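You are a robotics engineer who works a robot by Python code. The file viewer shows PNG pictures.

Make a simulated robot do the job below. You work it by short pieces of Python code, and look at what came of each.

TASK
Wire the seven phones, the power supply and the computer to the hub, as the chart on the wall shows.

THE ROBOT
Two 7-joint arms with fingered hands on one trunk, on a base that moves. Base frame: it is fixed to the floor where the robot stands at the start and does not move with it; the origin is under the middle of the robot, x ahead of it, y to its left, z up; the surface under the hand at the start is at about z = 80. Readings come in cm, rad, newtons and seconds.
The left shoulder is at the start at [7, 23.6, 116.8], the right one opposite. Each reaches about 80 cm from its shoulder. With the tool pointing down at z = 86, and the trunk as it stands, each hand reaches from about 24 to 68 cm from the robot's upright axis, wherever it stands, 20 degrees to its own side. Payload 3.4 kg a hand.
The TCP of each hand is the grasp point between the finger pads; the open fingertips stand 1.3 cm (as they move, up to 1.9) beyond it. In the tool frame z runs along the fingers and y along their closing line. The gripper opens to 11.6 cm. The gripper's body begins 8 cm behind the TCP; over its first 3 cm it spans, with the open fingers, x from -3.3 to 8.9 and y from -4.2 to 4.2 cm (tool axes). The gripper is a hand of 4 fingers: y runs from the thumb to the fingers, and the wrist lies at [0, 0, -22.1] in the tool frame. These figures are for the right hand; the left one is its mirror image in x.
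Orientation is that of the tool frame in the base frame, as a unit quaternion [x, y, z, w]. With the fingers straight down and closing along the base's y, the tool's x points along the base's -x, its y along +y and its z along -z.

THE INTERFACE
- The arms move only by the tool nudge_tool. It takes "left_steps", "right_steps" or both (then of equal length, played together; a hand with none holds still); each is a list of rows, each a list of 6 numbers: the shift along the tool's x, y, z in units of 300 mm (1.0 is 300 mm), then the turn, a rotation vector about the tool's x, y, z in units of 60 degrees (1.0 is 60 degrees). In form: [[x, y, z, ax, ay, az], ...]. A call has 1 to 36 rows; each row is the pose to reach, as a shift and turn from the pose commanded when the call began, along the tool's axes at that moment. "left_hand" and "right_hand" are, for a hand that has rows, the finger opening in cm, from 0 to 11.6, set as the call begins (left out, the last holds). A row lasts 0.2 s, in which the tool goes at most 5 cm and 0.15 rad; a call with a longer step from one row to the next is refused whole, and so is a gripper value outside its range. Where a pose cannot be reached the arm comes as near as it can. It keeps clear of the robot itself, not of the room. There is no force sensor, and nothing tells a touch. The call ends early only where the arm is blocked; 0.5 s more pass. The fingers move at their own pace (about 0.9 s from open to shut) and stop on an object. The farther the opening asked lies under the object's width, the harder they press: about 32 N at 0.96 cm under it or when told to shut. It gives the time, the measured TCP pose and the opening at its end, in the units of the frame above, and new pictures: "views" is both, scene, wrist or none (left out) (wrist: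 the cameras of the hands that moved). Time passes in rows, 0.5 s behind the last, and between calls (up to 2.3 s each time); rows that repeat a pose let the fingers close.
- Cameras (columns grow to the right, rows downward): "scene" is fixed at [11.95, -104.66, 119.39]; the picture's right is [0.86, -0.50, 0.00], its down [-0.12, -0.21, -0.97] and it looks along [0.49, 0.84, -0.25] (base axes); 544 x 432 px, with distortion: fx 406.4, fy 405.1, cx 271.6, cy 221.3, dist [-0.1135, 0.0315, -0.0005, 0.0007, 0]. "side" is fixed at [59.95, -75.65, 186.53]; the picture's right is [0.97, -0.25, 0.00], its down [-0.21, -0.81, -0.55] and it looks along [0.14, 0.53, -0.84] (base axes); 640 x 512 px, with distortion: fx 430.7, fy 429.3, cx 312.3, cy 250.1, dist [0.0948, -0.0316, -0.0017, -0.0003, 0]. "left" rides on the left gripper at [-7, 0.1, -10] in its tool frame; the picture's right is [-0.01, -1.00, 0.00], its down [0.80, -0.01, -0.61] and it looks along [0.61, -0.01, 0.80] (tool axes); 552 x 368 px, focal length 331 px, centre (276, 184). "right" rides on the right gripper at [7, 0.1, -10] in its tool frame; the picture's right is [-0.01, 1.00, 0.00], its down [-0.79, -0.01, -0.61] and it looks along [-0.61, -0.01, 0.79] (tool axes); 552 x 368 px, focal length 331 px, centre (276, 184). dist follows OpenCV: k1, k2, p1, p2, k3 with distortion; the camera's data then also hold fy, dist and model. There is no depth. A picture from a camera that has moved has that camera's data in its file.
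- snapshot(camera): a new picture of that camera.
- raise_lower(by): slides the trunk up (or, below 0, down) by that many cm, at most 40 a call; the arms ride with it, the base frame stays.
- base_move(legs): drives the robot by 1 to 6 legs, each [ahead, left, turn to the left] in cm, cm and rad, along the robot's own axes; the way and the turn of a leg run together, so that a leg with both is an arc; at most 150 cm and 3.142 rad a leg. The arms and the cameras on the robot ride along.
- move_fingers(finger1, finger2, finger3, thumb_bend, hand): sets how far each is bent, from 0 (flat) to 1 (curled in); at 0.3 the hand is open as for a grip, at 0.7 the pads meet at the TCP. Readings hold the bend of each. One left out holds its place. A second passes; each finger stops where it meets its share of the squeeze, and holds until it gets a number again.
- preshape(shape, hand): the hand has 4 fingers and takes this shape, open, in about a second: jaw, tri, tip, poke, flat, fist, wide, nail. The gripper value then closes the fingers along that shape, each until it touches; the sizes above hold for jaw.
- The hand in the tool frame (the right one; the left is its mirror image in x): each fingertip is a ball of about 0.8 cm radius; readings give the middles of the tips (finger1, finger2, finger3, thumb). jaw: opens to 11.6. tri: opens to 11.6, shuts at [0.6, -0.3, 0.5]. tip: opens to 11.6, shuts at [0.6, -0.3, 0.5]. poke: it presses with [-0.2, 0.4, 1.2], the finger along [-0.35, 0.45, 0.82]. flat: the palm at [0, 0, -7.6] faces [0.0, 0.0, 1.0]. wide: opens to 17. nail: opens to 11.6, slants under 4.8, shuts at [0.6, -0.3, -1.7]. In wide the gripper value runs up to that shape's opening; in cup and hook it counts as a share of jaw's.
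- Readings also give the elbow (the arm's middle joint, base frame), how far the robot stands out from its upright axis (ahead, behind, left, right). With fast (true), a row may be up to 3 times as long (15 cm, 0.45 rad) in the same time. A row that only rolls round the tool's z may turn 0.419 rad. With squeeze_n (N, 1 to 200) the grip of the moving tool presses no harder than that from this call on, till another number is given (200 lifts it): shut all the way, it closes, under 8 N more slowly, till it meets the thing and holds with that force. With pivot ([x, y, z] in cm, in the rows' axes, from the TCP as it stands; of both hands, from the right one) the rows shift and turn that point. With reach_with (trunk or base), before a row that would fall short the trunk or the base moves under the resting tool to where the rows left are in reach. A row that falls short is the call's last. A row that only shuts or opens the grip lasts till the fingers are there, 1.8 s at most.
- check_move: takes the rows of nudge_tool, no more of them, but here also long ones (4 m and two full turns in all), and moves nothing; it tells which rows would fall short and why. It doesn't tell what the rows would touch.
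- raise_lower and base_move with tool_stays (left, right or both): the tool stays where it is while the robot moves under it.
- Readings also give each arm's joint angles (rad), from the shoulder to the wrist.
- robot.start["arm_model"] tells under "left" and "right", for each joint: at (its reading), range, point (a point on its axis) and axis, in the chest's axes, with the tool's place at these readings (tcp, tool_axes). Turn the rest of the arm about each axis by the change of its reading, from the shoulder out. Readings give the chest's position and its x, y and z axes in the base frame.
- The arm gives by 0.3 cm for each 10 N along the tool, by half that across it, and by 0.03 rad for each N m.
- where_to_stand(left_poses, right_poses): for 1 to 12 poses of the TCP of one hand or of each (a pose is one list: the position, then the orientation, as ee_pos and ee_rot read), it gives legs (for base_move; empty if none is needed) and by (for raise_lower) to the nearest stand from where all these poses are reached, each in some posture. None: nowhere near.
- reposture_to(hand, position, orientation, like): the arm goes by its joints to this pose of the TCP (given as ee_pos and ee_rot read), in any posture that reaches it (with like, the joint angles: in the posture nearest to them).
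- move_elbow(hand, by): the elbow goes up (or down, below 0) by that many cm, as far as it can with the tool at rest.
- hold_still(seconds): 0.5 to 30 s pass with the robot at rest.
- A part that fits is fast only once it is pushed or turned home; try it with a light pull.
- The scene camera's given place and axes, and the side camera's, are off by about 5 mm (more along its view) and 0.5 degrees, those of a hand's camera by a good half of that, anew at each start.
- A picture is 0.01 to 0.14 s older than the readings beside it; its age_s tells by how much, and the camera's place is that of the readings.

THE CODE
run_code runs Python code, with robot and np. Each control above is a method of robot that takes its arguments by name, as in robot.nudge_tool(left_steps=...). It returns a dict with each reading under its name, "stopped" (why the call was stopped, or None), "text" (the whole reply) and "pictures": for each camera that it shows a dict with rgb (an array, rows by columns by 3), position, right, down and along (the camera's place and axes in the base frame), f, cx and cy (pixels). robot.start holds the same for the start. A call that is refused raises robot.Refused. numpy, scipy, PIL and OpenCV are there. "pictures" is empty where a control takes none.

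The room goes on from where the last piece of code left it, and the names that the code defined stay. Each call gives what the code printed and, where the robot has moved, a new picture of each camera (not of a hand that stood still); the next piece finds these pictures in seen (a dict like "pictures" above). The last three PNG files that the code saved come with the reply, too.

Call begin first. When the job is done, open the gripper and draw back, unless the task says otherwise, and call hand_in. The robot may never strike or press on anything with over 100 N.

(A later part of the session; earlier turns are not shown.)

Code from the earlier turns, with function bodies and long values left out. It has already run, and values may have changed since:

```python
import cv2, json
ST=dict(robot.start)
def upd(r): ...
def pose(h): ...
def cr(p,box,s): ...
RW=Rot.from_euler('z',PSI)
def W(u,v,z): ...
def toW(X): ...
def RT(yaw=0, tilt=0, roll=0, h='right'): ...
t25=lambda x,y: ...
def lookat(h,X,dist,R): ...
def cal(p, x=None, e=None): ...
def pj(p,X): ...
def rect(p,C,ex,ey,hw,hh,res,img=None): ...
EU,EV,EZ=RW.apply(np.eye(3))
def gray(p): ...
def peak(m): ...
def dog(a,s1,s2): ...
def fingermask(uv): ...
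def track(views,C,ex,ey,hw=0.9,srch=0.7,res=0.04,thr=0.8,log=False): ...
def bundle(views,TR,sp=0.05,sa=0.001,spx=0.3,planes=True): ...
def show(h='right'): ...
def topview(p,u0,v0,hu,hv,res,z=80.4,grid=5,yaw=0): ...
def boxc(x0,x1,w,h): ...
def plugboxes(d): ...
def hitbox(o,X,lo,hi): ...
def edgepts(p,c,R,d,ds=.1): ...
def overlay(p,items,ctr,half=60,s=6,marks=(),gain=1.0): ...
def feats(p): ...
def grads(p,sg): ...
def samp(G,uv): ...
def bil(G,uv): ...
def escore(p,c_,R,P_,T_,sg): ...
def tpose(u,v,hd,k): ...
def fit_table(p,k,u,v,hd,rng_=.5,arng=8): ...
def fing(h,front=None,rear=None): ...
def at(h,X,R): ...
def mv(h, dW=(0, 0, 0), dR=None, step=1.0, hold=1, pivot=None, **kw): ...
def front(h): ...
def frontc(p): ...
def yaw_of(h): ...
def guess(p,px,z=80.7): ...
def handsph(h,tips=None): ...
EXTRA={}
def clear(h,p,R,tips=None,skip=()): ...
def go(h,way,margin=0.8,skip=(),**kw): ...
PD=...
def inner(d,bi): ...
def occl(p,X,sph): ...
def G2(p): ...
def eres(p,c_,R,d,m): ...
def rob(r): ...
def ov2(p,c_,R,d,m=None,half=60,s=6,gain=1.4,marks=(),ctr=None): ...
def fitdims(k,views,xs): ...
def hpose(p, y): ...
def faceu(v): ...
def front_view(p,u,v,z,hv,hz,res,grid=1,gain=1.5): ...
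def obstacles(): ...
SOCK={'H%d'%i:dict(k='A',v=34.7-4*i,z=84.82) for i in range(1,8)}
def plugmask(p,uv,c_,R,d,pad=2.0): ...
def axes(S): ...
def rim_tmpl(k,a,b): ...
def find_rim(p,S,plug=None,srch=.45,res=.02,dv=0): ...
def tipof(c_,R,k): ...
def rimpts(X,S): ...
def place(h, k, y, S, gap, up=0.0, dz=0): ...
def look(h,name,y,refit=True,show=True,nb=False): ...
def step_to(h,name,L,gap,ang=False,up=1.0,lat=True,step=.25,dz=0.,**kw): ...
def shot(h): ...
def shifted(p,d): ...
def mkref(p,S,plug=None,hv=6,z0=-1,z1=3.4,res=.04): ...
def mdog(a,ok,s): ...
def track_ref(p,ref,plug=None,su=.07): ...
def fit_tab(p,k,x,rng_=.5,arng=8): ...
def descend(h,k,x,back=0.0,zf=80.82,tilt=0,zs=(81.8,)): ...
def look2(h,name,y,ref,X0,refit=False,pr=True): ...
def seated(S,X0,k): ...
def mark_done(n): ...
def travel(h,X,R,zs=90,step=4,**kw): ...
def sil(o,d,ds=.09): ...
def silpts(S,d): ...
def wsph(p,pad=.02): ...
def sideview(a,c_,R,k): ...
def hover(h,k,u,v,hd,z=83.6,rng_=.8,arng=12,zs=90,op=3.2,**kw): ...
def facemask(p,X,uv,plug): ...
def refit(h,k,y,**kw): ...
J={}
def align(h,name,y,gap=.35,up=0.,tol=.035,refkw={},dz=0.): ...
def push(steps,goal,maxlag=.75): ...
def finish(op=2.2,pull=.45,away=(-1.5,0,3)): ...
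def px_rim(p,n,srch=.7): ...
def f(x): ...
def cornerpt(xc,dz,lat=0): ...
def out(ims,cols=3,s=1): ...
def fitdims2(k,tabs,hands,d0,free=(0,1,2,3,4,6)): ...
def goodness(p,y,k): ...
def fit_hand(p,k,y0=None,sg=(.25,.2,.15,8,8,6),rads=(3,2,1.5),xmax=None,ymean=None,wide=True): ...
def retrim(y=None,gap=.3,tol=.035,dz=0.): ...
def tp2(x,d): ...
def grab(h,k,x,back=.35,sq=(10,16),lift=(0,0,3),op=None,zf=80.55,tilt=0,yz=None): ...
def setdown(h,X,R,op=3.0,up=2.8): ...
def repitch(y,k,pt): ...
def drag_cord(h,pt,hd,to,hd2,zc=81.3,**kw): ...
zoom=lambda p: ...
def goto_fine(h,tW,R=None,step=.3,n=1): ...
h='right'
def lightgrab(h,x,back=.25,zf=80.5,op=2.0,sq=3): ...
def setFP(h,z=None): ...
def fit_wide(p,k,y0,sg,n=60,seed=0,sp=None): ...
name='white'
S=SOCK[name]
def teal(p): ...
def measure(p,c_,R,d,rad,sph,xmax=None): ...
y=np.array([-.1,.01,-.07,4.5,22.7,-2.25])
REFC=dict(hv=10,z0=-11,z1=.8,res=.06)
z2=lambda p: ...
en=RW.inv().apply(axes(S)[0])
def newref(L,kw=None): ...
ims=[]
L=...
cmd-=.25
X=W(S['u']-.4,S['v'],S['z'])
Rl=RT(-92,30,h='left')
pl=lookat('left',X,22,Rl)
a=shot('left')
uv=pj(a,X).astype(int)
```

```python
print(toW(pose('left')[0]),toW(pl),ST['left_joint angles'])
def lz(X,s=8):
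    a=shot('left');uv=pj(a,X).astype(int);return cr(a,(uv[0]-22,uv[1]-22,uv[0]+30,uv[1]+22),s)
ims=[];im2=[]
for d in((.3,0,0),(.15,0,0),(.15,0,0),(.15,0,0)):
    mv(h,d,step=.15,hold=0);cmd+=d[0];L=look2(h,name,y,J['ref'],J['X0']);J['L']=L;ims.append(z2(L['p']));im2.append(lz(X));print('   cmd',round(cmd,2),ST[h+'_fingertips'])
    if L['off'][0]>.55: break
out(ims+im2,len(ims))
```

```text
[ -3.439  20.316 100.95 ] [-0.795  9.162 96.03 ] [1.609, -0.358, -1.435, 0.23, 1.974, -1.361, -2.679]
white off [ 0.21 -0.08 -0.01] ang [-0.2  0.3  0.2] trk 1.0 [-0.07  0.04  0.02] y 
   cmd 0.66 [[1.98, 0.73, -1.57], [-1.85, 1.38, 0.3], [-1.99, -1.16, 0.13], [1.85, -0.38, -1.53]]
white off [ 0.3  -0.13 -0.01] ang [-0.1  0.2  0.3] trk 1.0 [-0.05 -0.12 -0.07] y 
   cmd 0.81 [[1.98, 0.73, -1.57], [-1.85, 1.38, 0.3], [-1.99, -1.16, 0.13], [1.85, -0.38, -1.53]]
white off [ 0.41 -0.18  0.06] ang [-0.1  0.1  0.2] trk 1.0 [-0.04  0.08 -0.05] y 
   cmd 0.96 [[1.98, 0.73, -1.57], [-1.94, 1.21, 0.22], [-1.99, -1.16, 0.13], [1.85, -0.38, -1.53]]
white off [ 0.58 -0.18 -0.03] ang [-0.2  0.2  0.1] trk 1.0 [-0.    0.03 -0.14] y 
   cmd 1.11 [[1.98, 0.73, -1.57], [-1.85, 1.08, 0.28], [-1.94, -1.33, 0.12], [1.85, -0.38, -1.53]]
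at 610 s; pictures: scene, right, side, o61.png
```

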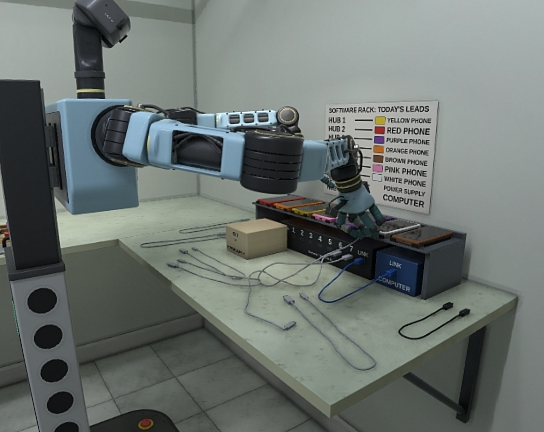

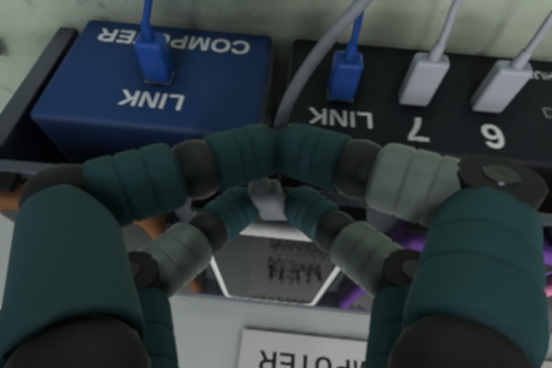

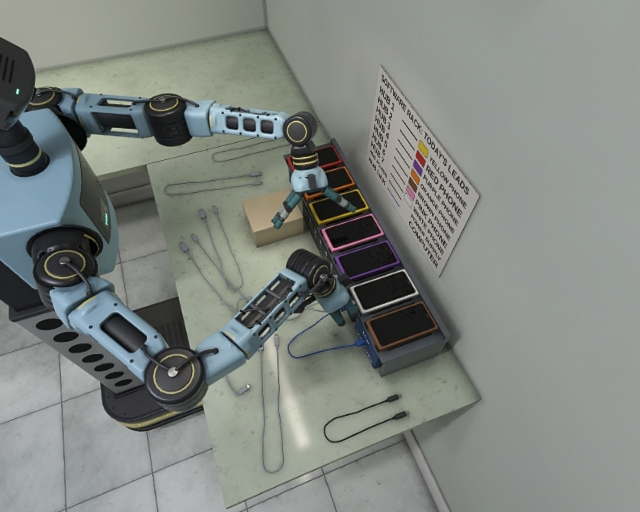

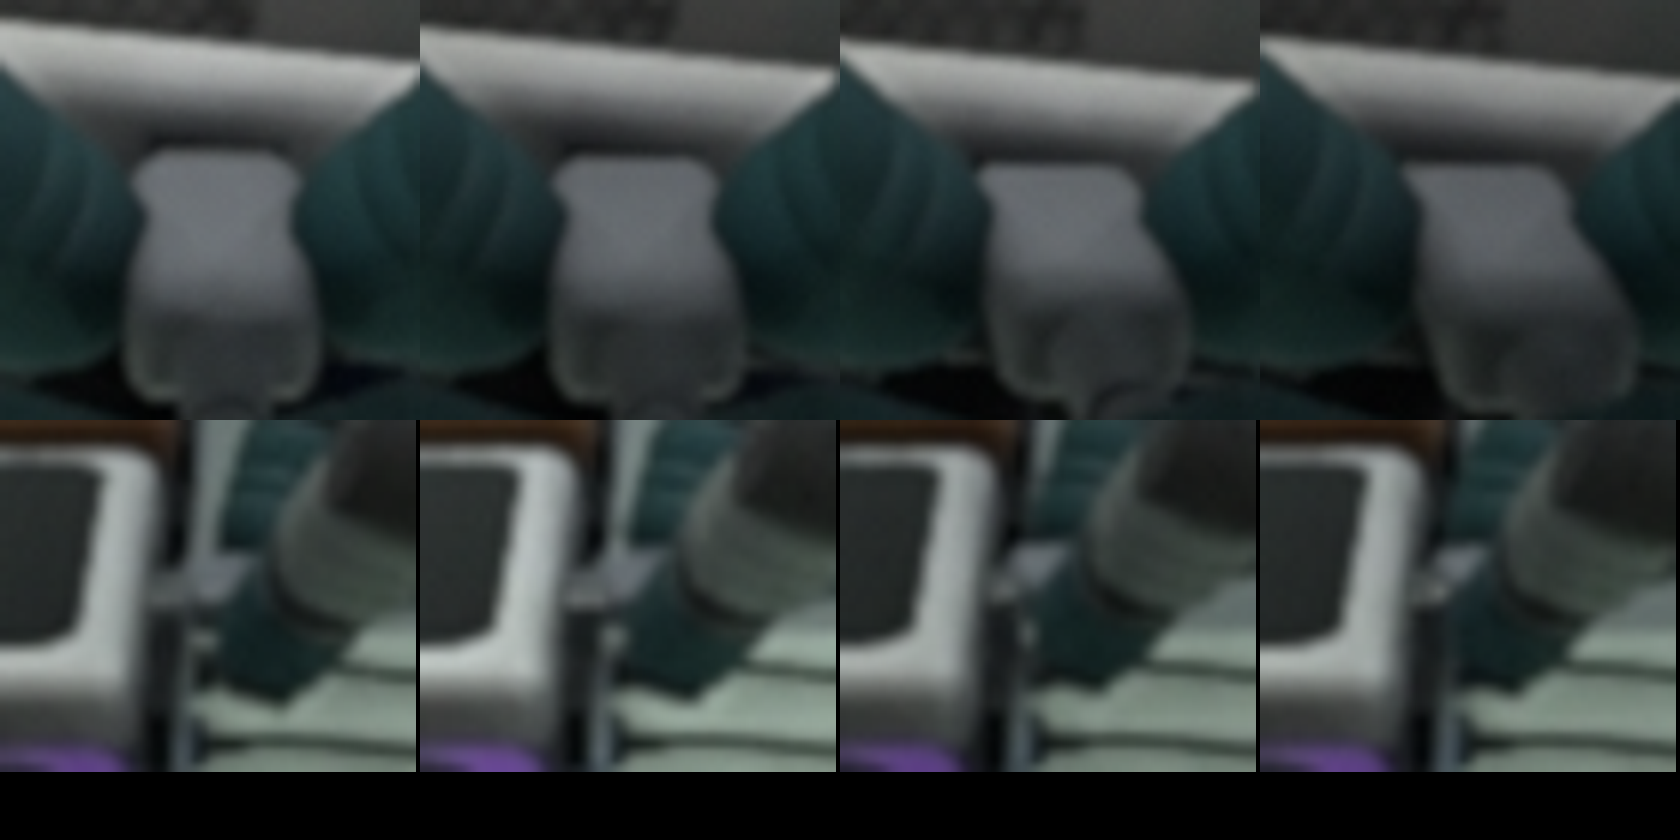

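```python
ims=[];im2=[]
for d in((-.55,0,0),(-.4,0,0),(-.8,0,0)):
    mv(h,d,step=.3,hold=0);cmd+=d[0];L=look2(h,name,y,J['ref'],J['X0']);J['L']=L;ims.append(z2(L['p']));im2.append(lz(X));print('   cmd',round(cmd,2),ST[h+'_fingertips'])
out(ims+im2,len(ims))
```

```text
white off [ 0.4  -0.07 -0.11] ang [-0.   0.1  0.3] trk 0.98 [-0.07 -0.07 -0.19] y 
   cmd 0.56 [[1.98, 0.73, -1.57], [-1.9, 1.23, 0.21], [-1.94, -1.33, 0.12], [1.85, -0.38, -1.53]]
white off [ 0.09 -0.01 -0.15] ang [-0.2  0.   0.3] trk 0.99 [-0.05 -0.07 -0.11] y 
   cmd 0.16 [[1.98, 0.73, -1.57], [-1.9, 1.23, 0.21], [-1.94, -1.33, 0.12], [1.85, -0.38, -1.53]]
white off [-0.91  0.03  0.08] ang [-0.1  0.1  0.3] trk 0.92 [-0.25  0.02  0.16] y 
   cmd -0.64 [[1.98, 0.73, -1.57], [-1.9, 1.23, 0.21], [-1.94, -1.33, 0.12], [1.85, -0.38, -1.53]]
at 613 s; pictures: scene, right, side, o62.png
```

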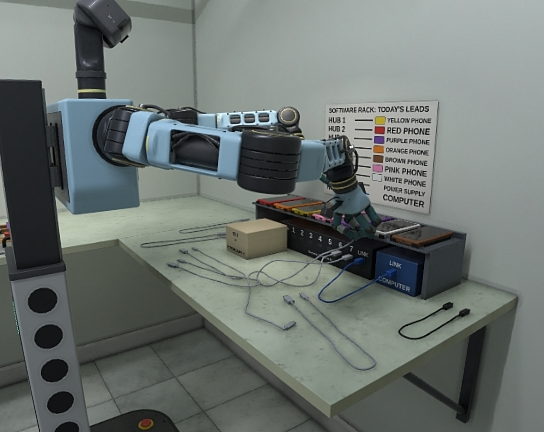

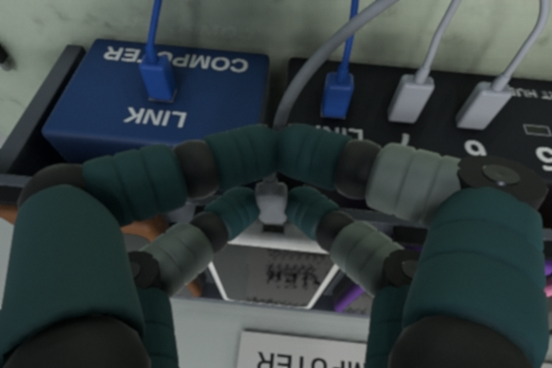

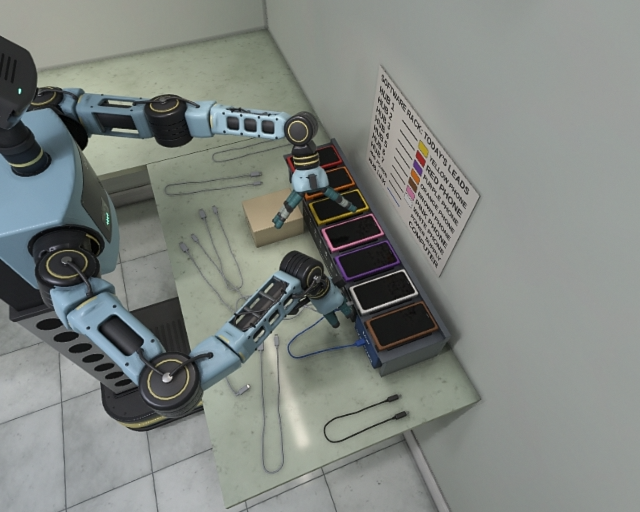

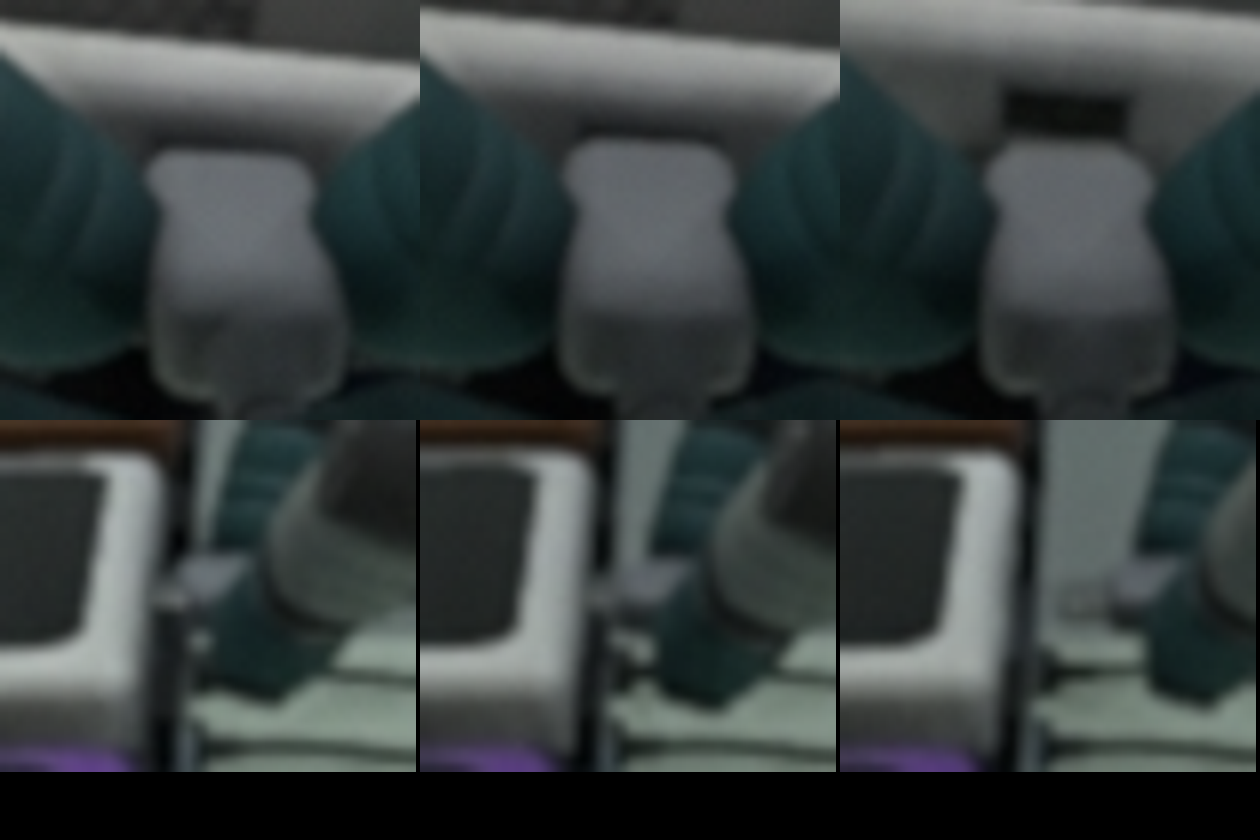

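```python
upd(robot.nudge_tool(right_steps=[[0]*6],squeeze_n=22));print(ST[h+'_fingertips'],ST[h+'_shape'])
ims=[z2(shot(h))]
fing(h,front=.85);print(ST[h+'_fingertips'],ST[h+'_bend']);p=shot(h);ims.append(z2(p))
yy,m,sd,rms=fit_hand(p,'C',y+[-.1,0,0,0,0,0],sg=(.12,.1,.08,5,4,4));print(yy,rms);ims.append(ov2(p,*hpose(p,yy),PD['C'],m,35,6))
a=shot('left');ims.append(ov2(a,*hpose(p,yy),PD['C'],None,26,8))
out(ims,4)
```

```text
[[1.98, 0.73, -1.57], [-1.9, 1.23, 0.21], [-1.94, -1.33, 0.12], [1.85, -0.38, -1.53]] fingers
[[1.98, 0.73, -1.57], [-1.94, 1.12, 0.14], [-1.87, -1.18, 0.14], [1.85, -0.38, -1.53]] [0.75, 0.69, 0.68, 0.58]
[-0.117 -0.062 -0.037  2.082 20.565  1.323] 0.3669142918097408
at 615 s; pictures: scene, side, o63.png
```

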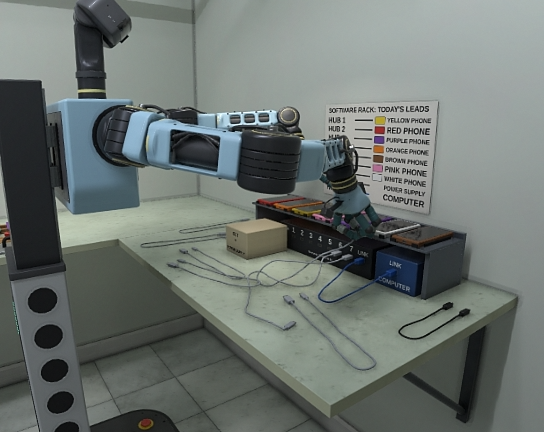

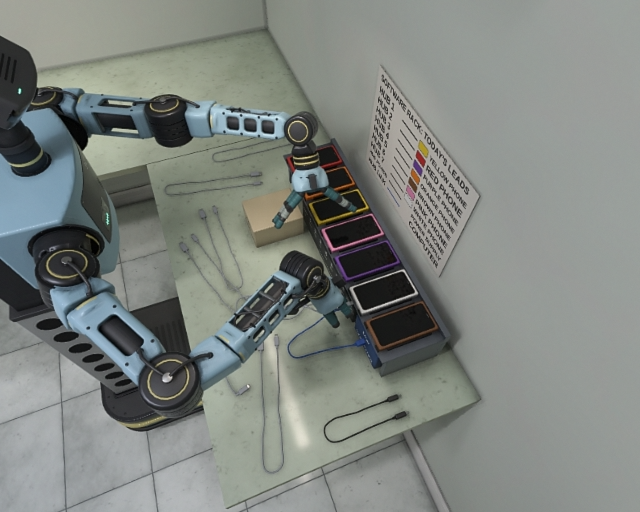

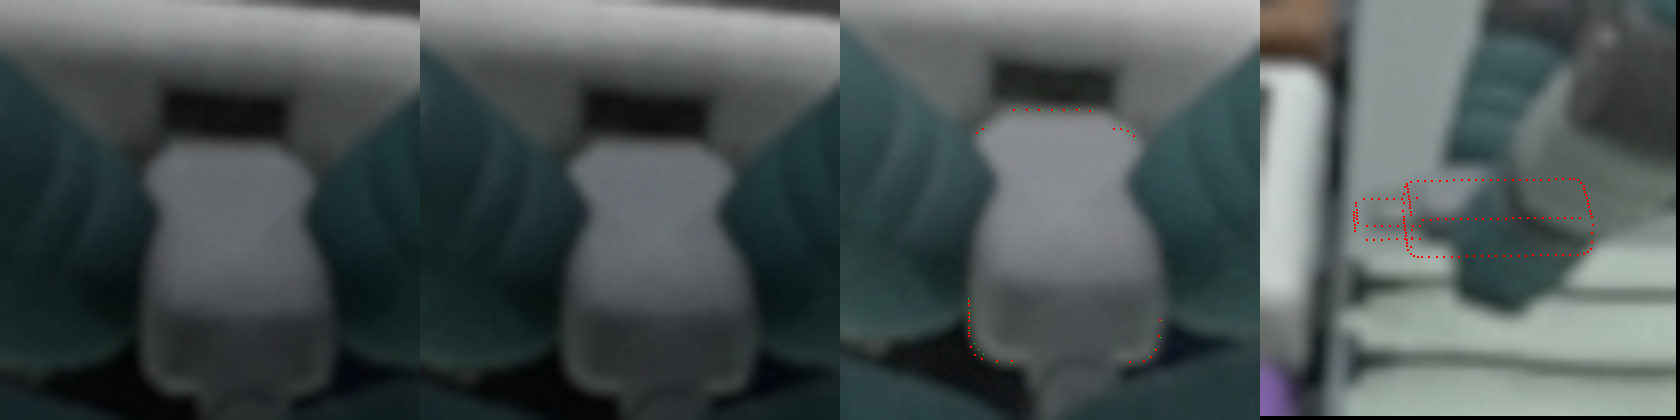

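```python
def alignC(h,name,y,gap0=1.0,gap=.25,tol=.05,kw=None,up=0.,first=True):
    S=SOCK[name];k=S['k'];ims=[]
    if first: go(h,place(h,k,y,S,gap0+.4,up),step=1.5,hold=2,margin=.2,quiet=True,skip=tuple(['phones']+[e for e in EXTRA if e.startswith('plug')]))
    L=look(h,name,y,refit=False);step_to(h,name,L,gap0,ang=True,up=up,step=.3)
    L=look(h,name,y,refit=False);ims.append(L['im'][90:510,90:510])
    J.update(h=h,name=name,y=y,X0=L['X'],dz=0,pushing=False);newref(L,kw)
    step_to(h,name,L,gap+.1,step=.3)
    for i in range(5):
        L=look2(h,name,y,J['ref'],J['X0'])
        if np.abs(L['off'][1:]).max()<tol and L['off'][0]>-gap-.2: break
        d=np.array([-gap,0,0])-L['off'];d[1:]*=.7;mv(h,RW.inv().apply(d@axes(S)),step=.2,hold=0)
    J['L']=L;ims.append(L['im'][10:430,10:430]);return ims
def pushC(steps,goal,maxlag=.8,g=.7,side=None,zf=z2):
    h,name,y,ref,X0=[J[k] for k in('h','name','y','ref','X0')];L=J['L'];cmd=J['cmd'] if J.get('pushing') else L['off'][0];ims=[];im2=[];J['pushing']=True
    for s in steps:
        d=np.r_[s,np.clip(-g*L['off'][1:],-.08,.08)]
        mv(h,RW.inv().apply(d@axes(SOCK[name])),step=.18,hold=0);cmd+=s;L=look2(h,name,y,ref,X0);ims.append(zf(L['p']));J['L']=L;J['cmd']=cmd
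        if side is not None: im2.append(lz(side))
        if L['off'][0]>=goal or cmd-L['off'][0]>maxlag: break
    print(' lag',round(cmd-L['off'][0],2),ST[h+'_fingertips']);return ims+im2
y=np.array([-.15,-.06,-.02,2.5,21,1.3])
ims=alignC(h,name,y,first=False)
ims2=pushC([.3,.25,.2,.2,.2],goal=.6,side=X)
out(ims,2);out(ims2,len(ims2)//2)
```

```text
white tip-socket [-0.709 -0.013  0.014] ang [-3.5 -1.3  3.7] rim [0.94 0.64] [ 0.053 -0.035] y [-0.15 -0.06 -0.02  2.5  21.    1.3 ]
white tip-socket [-1.117 -0.074  0.042] ang [-0.1  0.1 -0.3] rim [0.91 0.84] [ 0.039 -0.029] y [-0.15 -0.06 -0.02  2.5  21.    1.3 ]
white off [-0.19 -0.09 -0.16] ang [-0.1  0.1 -0.4] trk 0.83 [ 0.23 -0.09 -0.29] y 
white off [-0.34  0.03 -0.02] ang [-0.1  0.1 -0.3] trk 0.83 [ 0.2  -0.16 -0.2 ] y 
white off [ 0.44 -0.18 -0.78] ang [-0.1  0.2 -0.3] trk 0.78 [ 0.66 -0.27 -0.95] y 
white off [ 0.65 -0.17 -0.69] ang [-0.1  0.1 -0.4] trk 0.77 [ 0.64 -0.23 -0.91] y 
 lag -0.44 [[1.98, 0.73, -1.57], [-1.94, 1.12, 0.14], [-1.87, -1.18, 0.14], [1.85, -0.38, -1.53]]
at 619 s; pictures: scene, right, side, o64.png, o65.png
```

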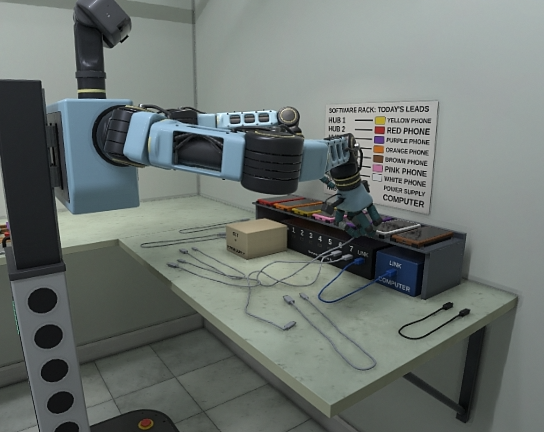

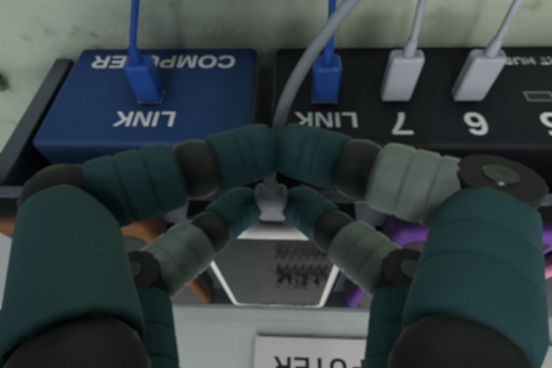

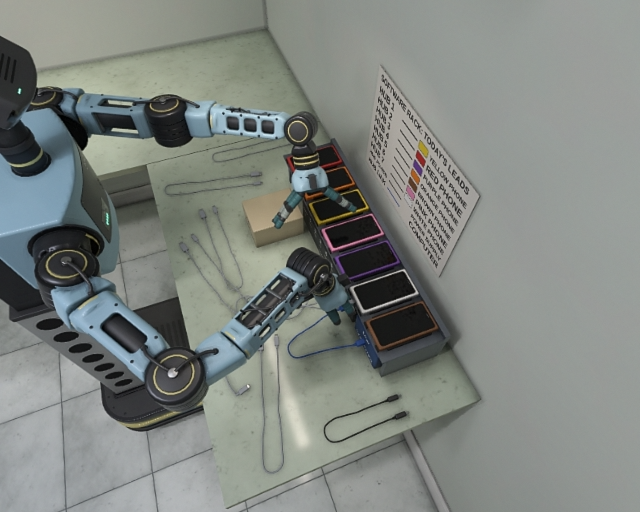

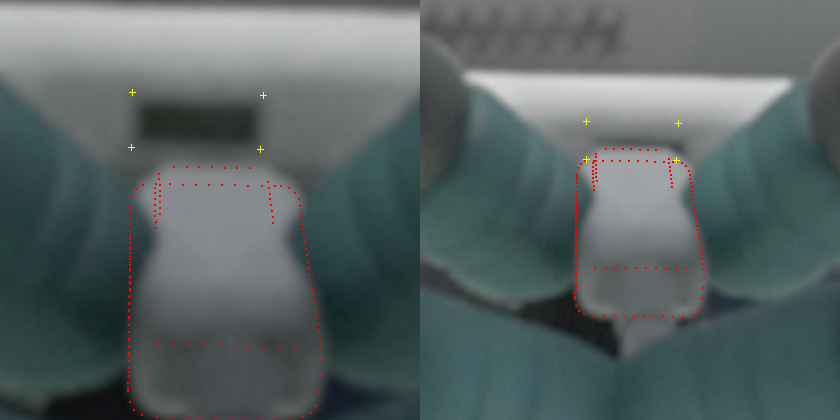

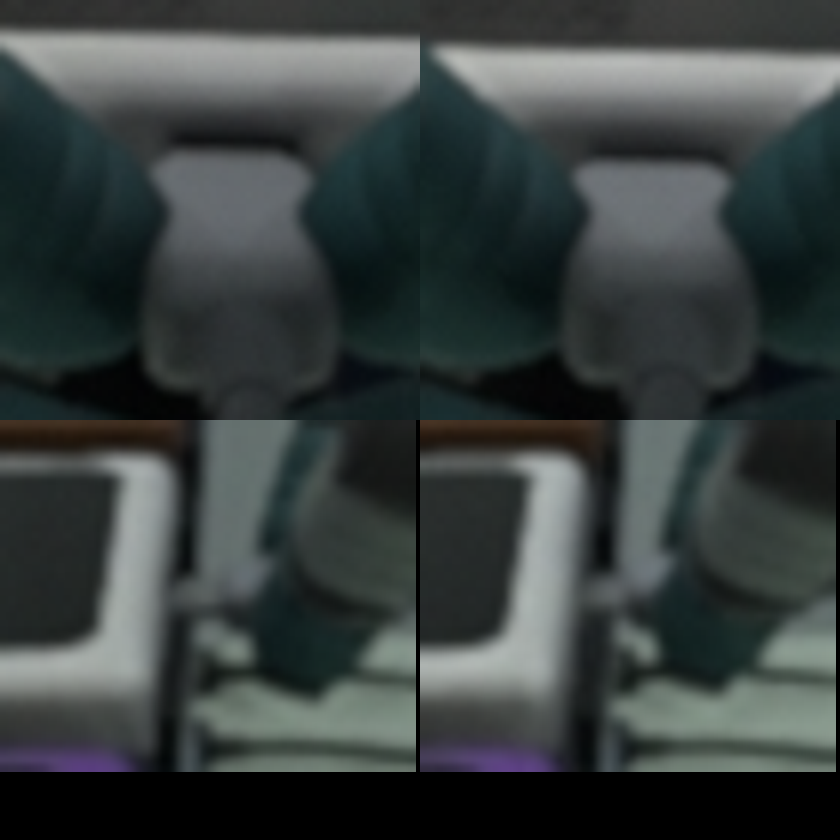

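```python
def mkrefC(p,S,plug,hv=11,res=.05):
    en,el,ez=axes(S);C=W(S['u'],S['v'],S['z'])
    A=np.arange(-hv,hv,res);B=np.arange(85.65-S['z'],1.05,res);X=C+A[None,:,None]*el+B[:,None,None]*ez;uv=pj(p,X).astype(np.float32)
    a=cv2.remap(np.log(gray(p)+10),uv[...,0],uv[...,1],cv2.INTER_CUBIC)
    ok=facemask(p,X,uv,plug);AA,BB=np.meshgrid(A,B);Z=BB+S['z']
    T=cv2.dilate(teal(p).astype(np.uint8),np.ones((3,3)));T=cv2.remap(T,uv[...,0],uv[...,1],cv2.INTER_NEAREST)>0
    text=(Z<88.2)&(np.abs(uv[...,0]-276)>22)
    top=(BB>.42)&(np.abs(AA)<3.0)
    return dict(X=X,a=a,ok=ok&(text|top))
def newref(L,kw=None):
    S=SOCK[J['name']];pl_=(*hpose(L['p'],J['y']),PD[S['k']])
    J['ref']=mkrefC(L['p'],S,pl_) if S['k']=='C' else mkref(L['p'],S,pl_,**(kw or {}))
def refim(): 
    ref=J['ref'];a=(np.clip((ref['a']-3)/2.5,0,1)*255)[::-1,::-1,None].repeat(3,2);a[...,0]*=np.where(ref['ok'],1,.3)[::-1,::-1];return a.astype(np.uint8)
mv(h,(-1.1,0,-.15),step=.3,hold=1)
p=shot(h);yy,m,sd,rms=fit_hand(p,'C',y,sg=(.08,.1,.08,5,5,4));print(yy,rms);ims=[ov2(p,*hpose(p,yy),PD['C'],m,35,6)]
L=look(h,name,yy,refit=False);J.update(y=yy,X0=L['X']);newref(L);ims.append(cv2.resize(refim(),None,fx=2,fy=2))
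out(ims,2)
```

```text
[-0.102 -0.068  0.013  1.304 17.621  0.85 ] 0.48379055886649963
white tip-socket [-1.019  0.079  0.224] ang [-1.2 -3.3 -0.6] rim [0.94 0.55] [ 0.119 -0.036] y [-0.1  -0.07  0.01  1.3  17.62  0.85]
at 621 s; pictures: scene, right, side, o66.png
```

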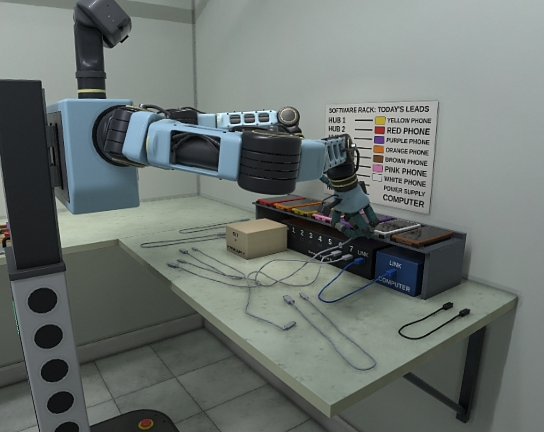

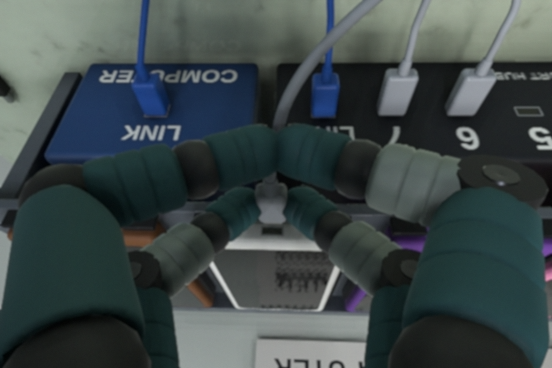

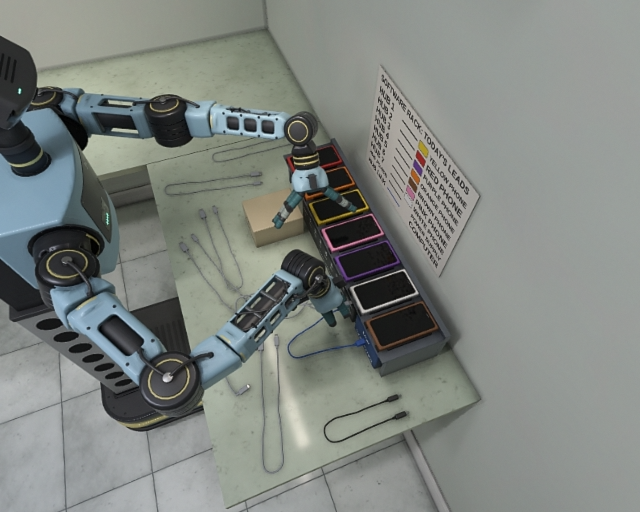

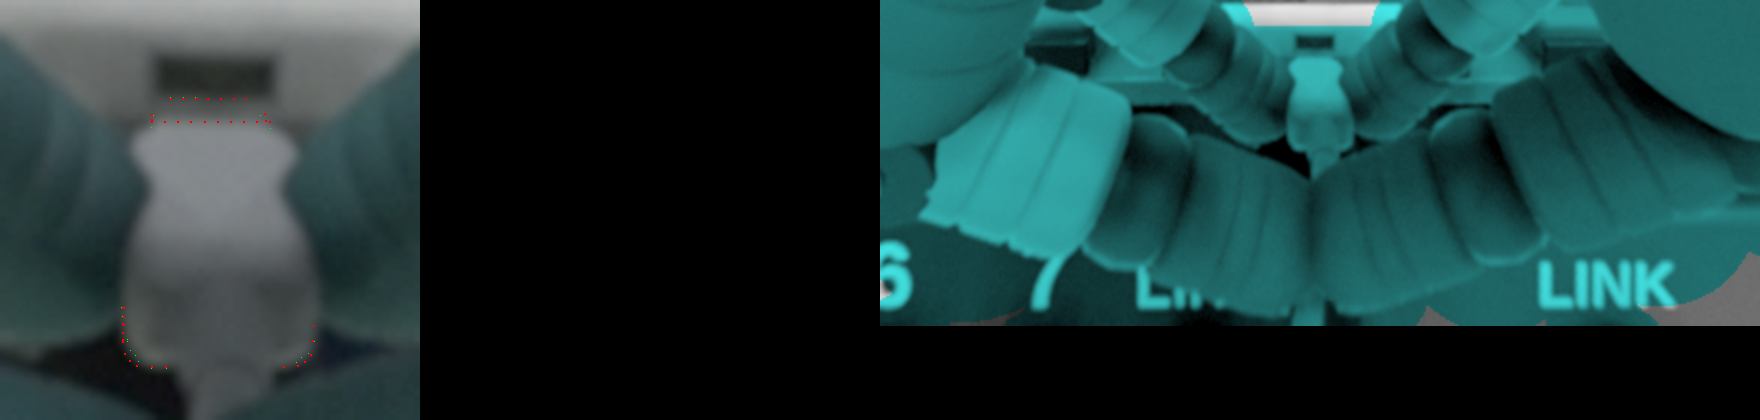

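```python
RAWC=np.array([(0,250),(12,205),(40,163),(85,156),(170,143),(245,122),(310,122),(380,143),(460,152),(520,158),(551,185)],float)
def below_rear(uv,h='right',m=3):
    x=551-uv[...,0];yv=367-uv[...,1]
    if h=='left': x=551-x
    return (yv<np.interp(x,RAWC[:,0],RAWC[:,1])-m)&(yv>3)&(x>3)&(x<548)
_facemask0=globals().get('_facemask0',facemask)
def facemask(p,X,uv,plug):
    ok=_facemask0(p,X,uv,plug)
    if J.get('modeC'): ok=np.where(X[...,2]<89,below_rear(uv,p['h'])&(np.abs(uv[...,0]-276)>24),ok)
    return ok
J['modeC']=True
def mkrefC(p,S,plug,hv=16,res=.05):
    en,el,ez=axes(S);C=W(S['u'],S['v'],S['z'])
    A=np.arange(-hv,hv,res);B=np.arange(85.55-S['z'],1.25,res);X=C+A[None,:,None]*el+B[:,None,None]*ez;uv=pj(p,X).astype(np.float32)
    a=cv2.remap(np.log(gray(p)+10),uv[...,0],uv[...,1],cv2.INTER_CUBIC)
    ok=facemask(p,X,uv,plug);AA,BB=np.meshgrid(A,B);Z=BB+S['z'];V=AA+S['v']
    text=(Z<88.2)&(V>-12.5)&(V<37.5)
    top=(BB>.42)&(np.abs(AA)<3.0)
    return dict(X=X,a=a,ok=ok&(text|top))
y=np.array([-.13,-.065,0,1.8,19.3,1.0])
ims=alignC(h,name,y,first=False)
ims.append(refim());ims.append(lz(X))
out(ims,4)
```

```text
white tip-socket [-1.038  0.086  0.147] ang [-0.8 -1.6 -0.5] rim [0.93 0.66] [ 0.117 -0.035] y [-0.13 -0.06  0.    1.8  19.3   1.  ]
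white tip-socket [-0.933  0.085 -0.034] ang [ 0.3 -0.3 -0.1] rim [0.88 0.84] [-0.002  0.165] y [-0.13 -0.06  0.    1.8  19.3   1.  ]
white off [-0.34 -0.05 -0.16] ang [-0.1  0.1 -0.1] trk 0.99 [0.08 0.07 0.13] y 
white off [-0.25 -0.04 -0.09] ang [-0.   0.1 -0. ] trk 0.99 [ 0.07 -0.03  0.01] y 
white off [-0.28 -0.    0.03] ang [-0.1  0.1 -0. ] trk 0.99 [ 0.17 -0.02  0.11] y
at 623 s; pictures: scene, right, side, o67.png
```

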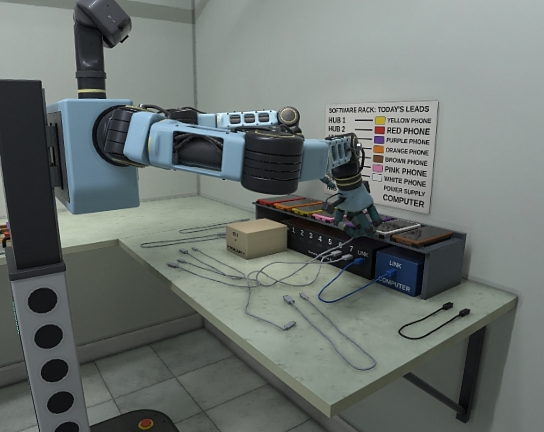

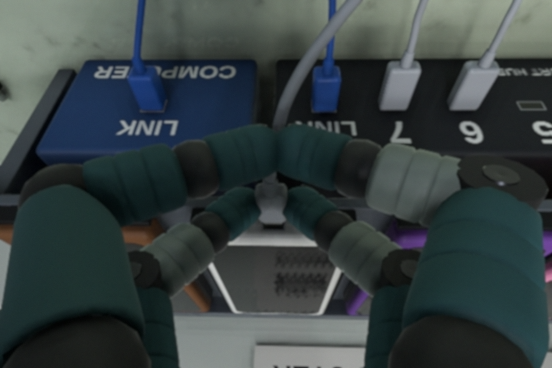

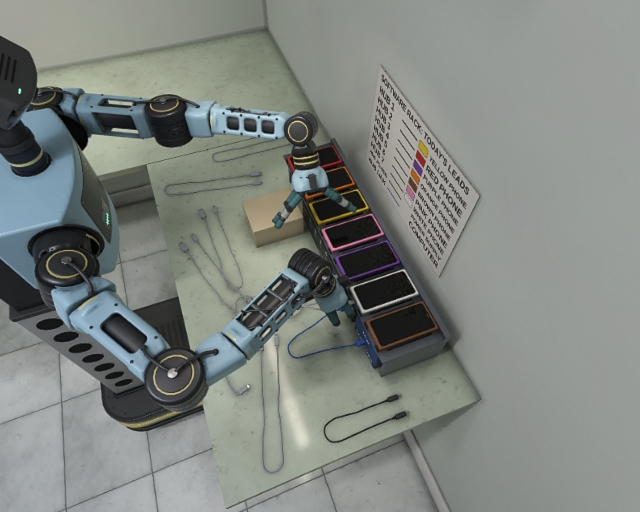

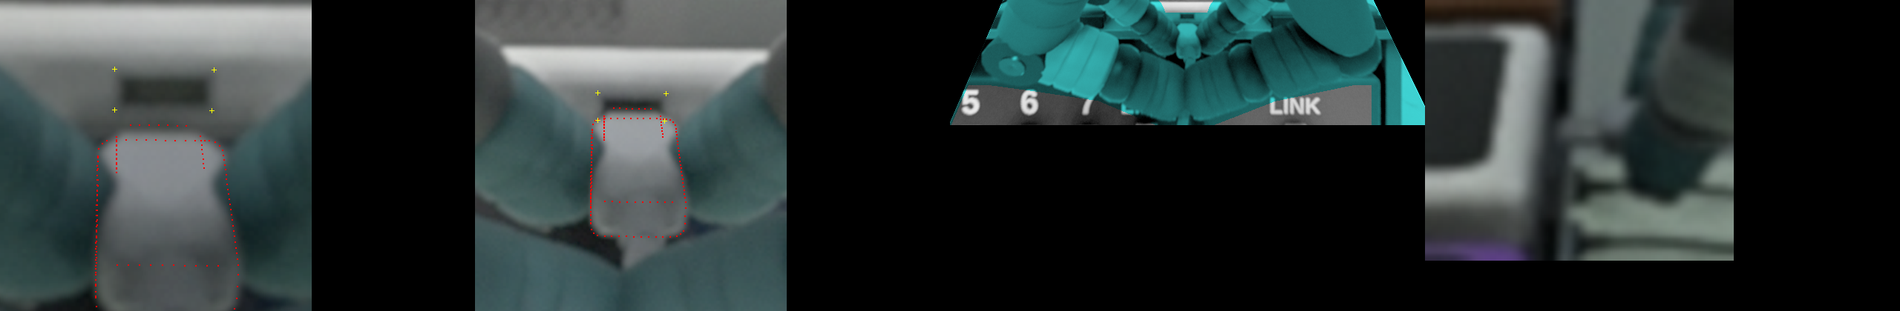

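```python
ims2=pushC([.3,.25,.2,.2,.2,.15],goal=.62,side=X)
out(ims2,len(ims2)//2)
```

```text
white off [0.03 0.04 0.12] ang [-0.1  0.   0. ] trk 0.99 [-0.02 -0.06  0.15] y 
white off [ 0.19 -0.01  0.1 ] ang [-0.1  0.1  0. ] trk 0.99 [0.11 0.03 0.12] y 
white off [ 0.32 -0.03  0.07] ang [-0.1 -0.   0. ] trk 0.99 [-0.01 -0.03 -0.01] y 
white off [ 0.44 -0.01 -0.08] ang [-0.1 -0.1 -0. ] trk 0.99 [ 0.02 -0.01  0.15] y 
white off [ 0.7   0.01 -0.05] ang [-0.1  0.1 -0.1] trk 0.99 [-0.04  0.03  0.06] y 
 lag 0.17 [[1.98, 0.73, -1.57], [-1.94, 1.12, 0.14], [-1.93, -1.23, 0.18], [1.85, -0.38, -1.53]]
at 627 s; pictures: scene, right, side, o68.png
```

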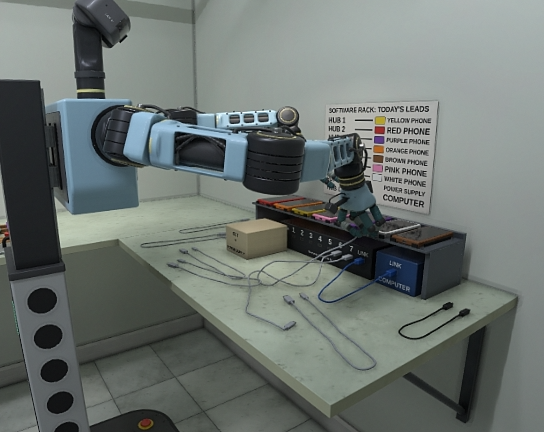

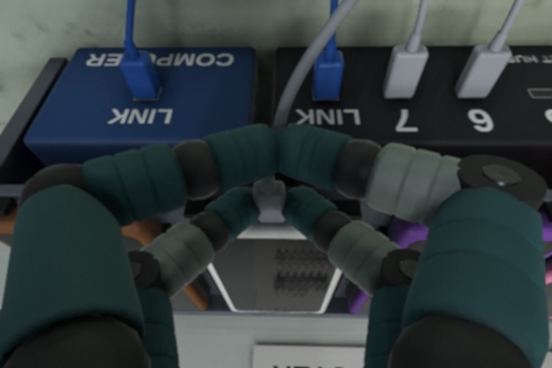

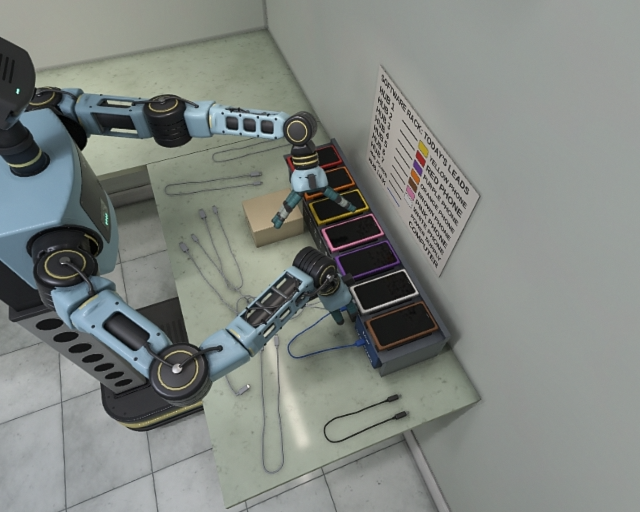

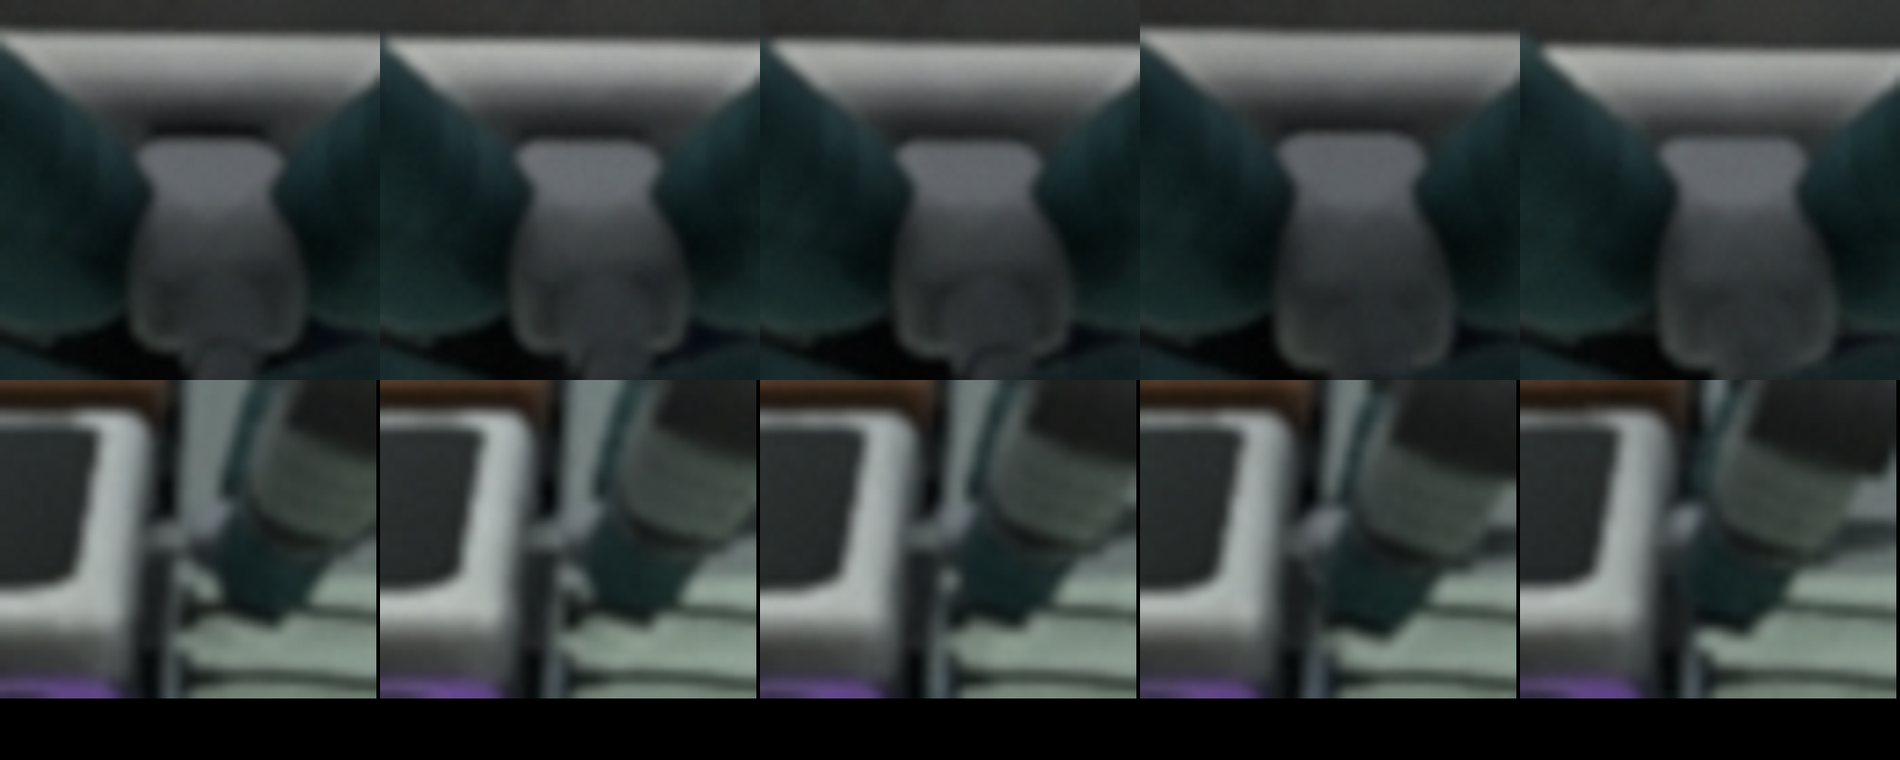

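```python
ims2=pushC([.15,.15],goal=1.0,side=X,g=.3)
ims3=pushC([-.35,-.15,-.15],goal=1.0,side=X,g=0)
out(ims2[:2]+ims3[:3]+ims2[2:]+ims3[3:],5)
```

```text
white off [0.76 0.03 0.01] ang [-0.1  0.1 -0.2] trk 0.99 [ 0.04 -0.03  0.02] y 
white off [0.79 0.02 0.01] ang [-0.1  0.1 -0.2] trk 1.0 [ 0.04 -0.    0.01] y 
 lag 0.38 [[1.98, 0.73, -1.57], [-1.94, 1.12, 0.14], [-1.93, -1.23, 0.18], [1.85, -0.38, -1.53]]
white off [ 0.75  0.08 -0.02] ang [-0.1  0.  -0.1] trk 0.99 [ 0.05 -0.01  0.01] y 
white off [ 0.72  0.07 -0.02] ang [-0.1  0.  -0.1] trk 0.99 [ 0.05 -0.01  0.02] y 
white off [ 0.53  0.01 -0.01] ang [-0.1  0.   0. ] trk 1.0 [0.12 0.   0.22] y 
 lag -0.01 [[1.98, 0.73, -1.57], [-1.94, 1.12, 0.14], [-1.9, -1.16, 0.24], [1.85, -0.38, -1.53]]
at 631 s; pictures: scene, side, o69.png
```

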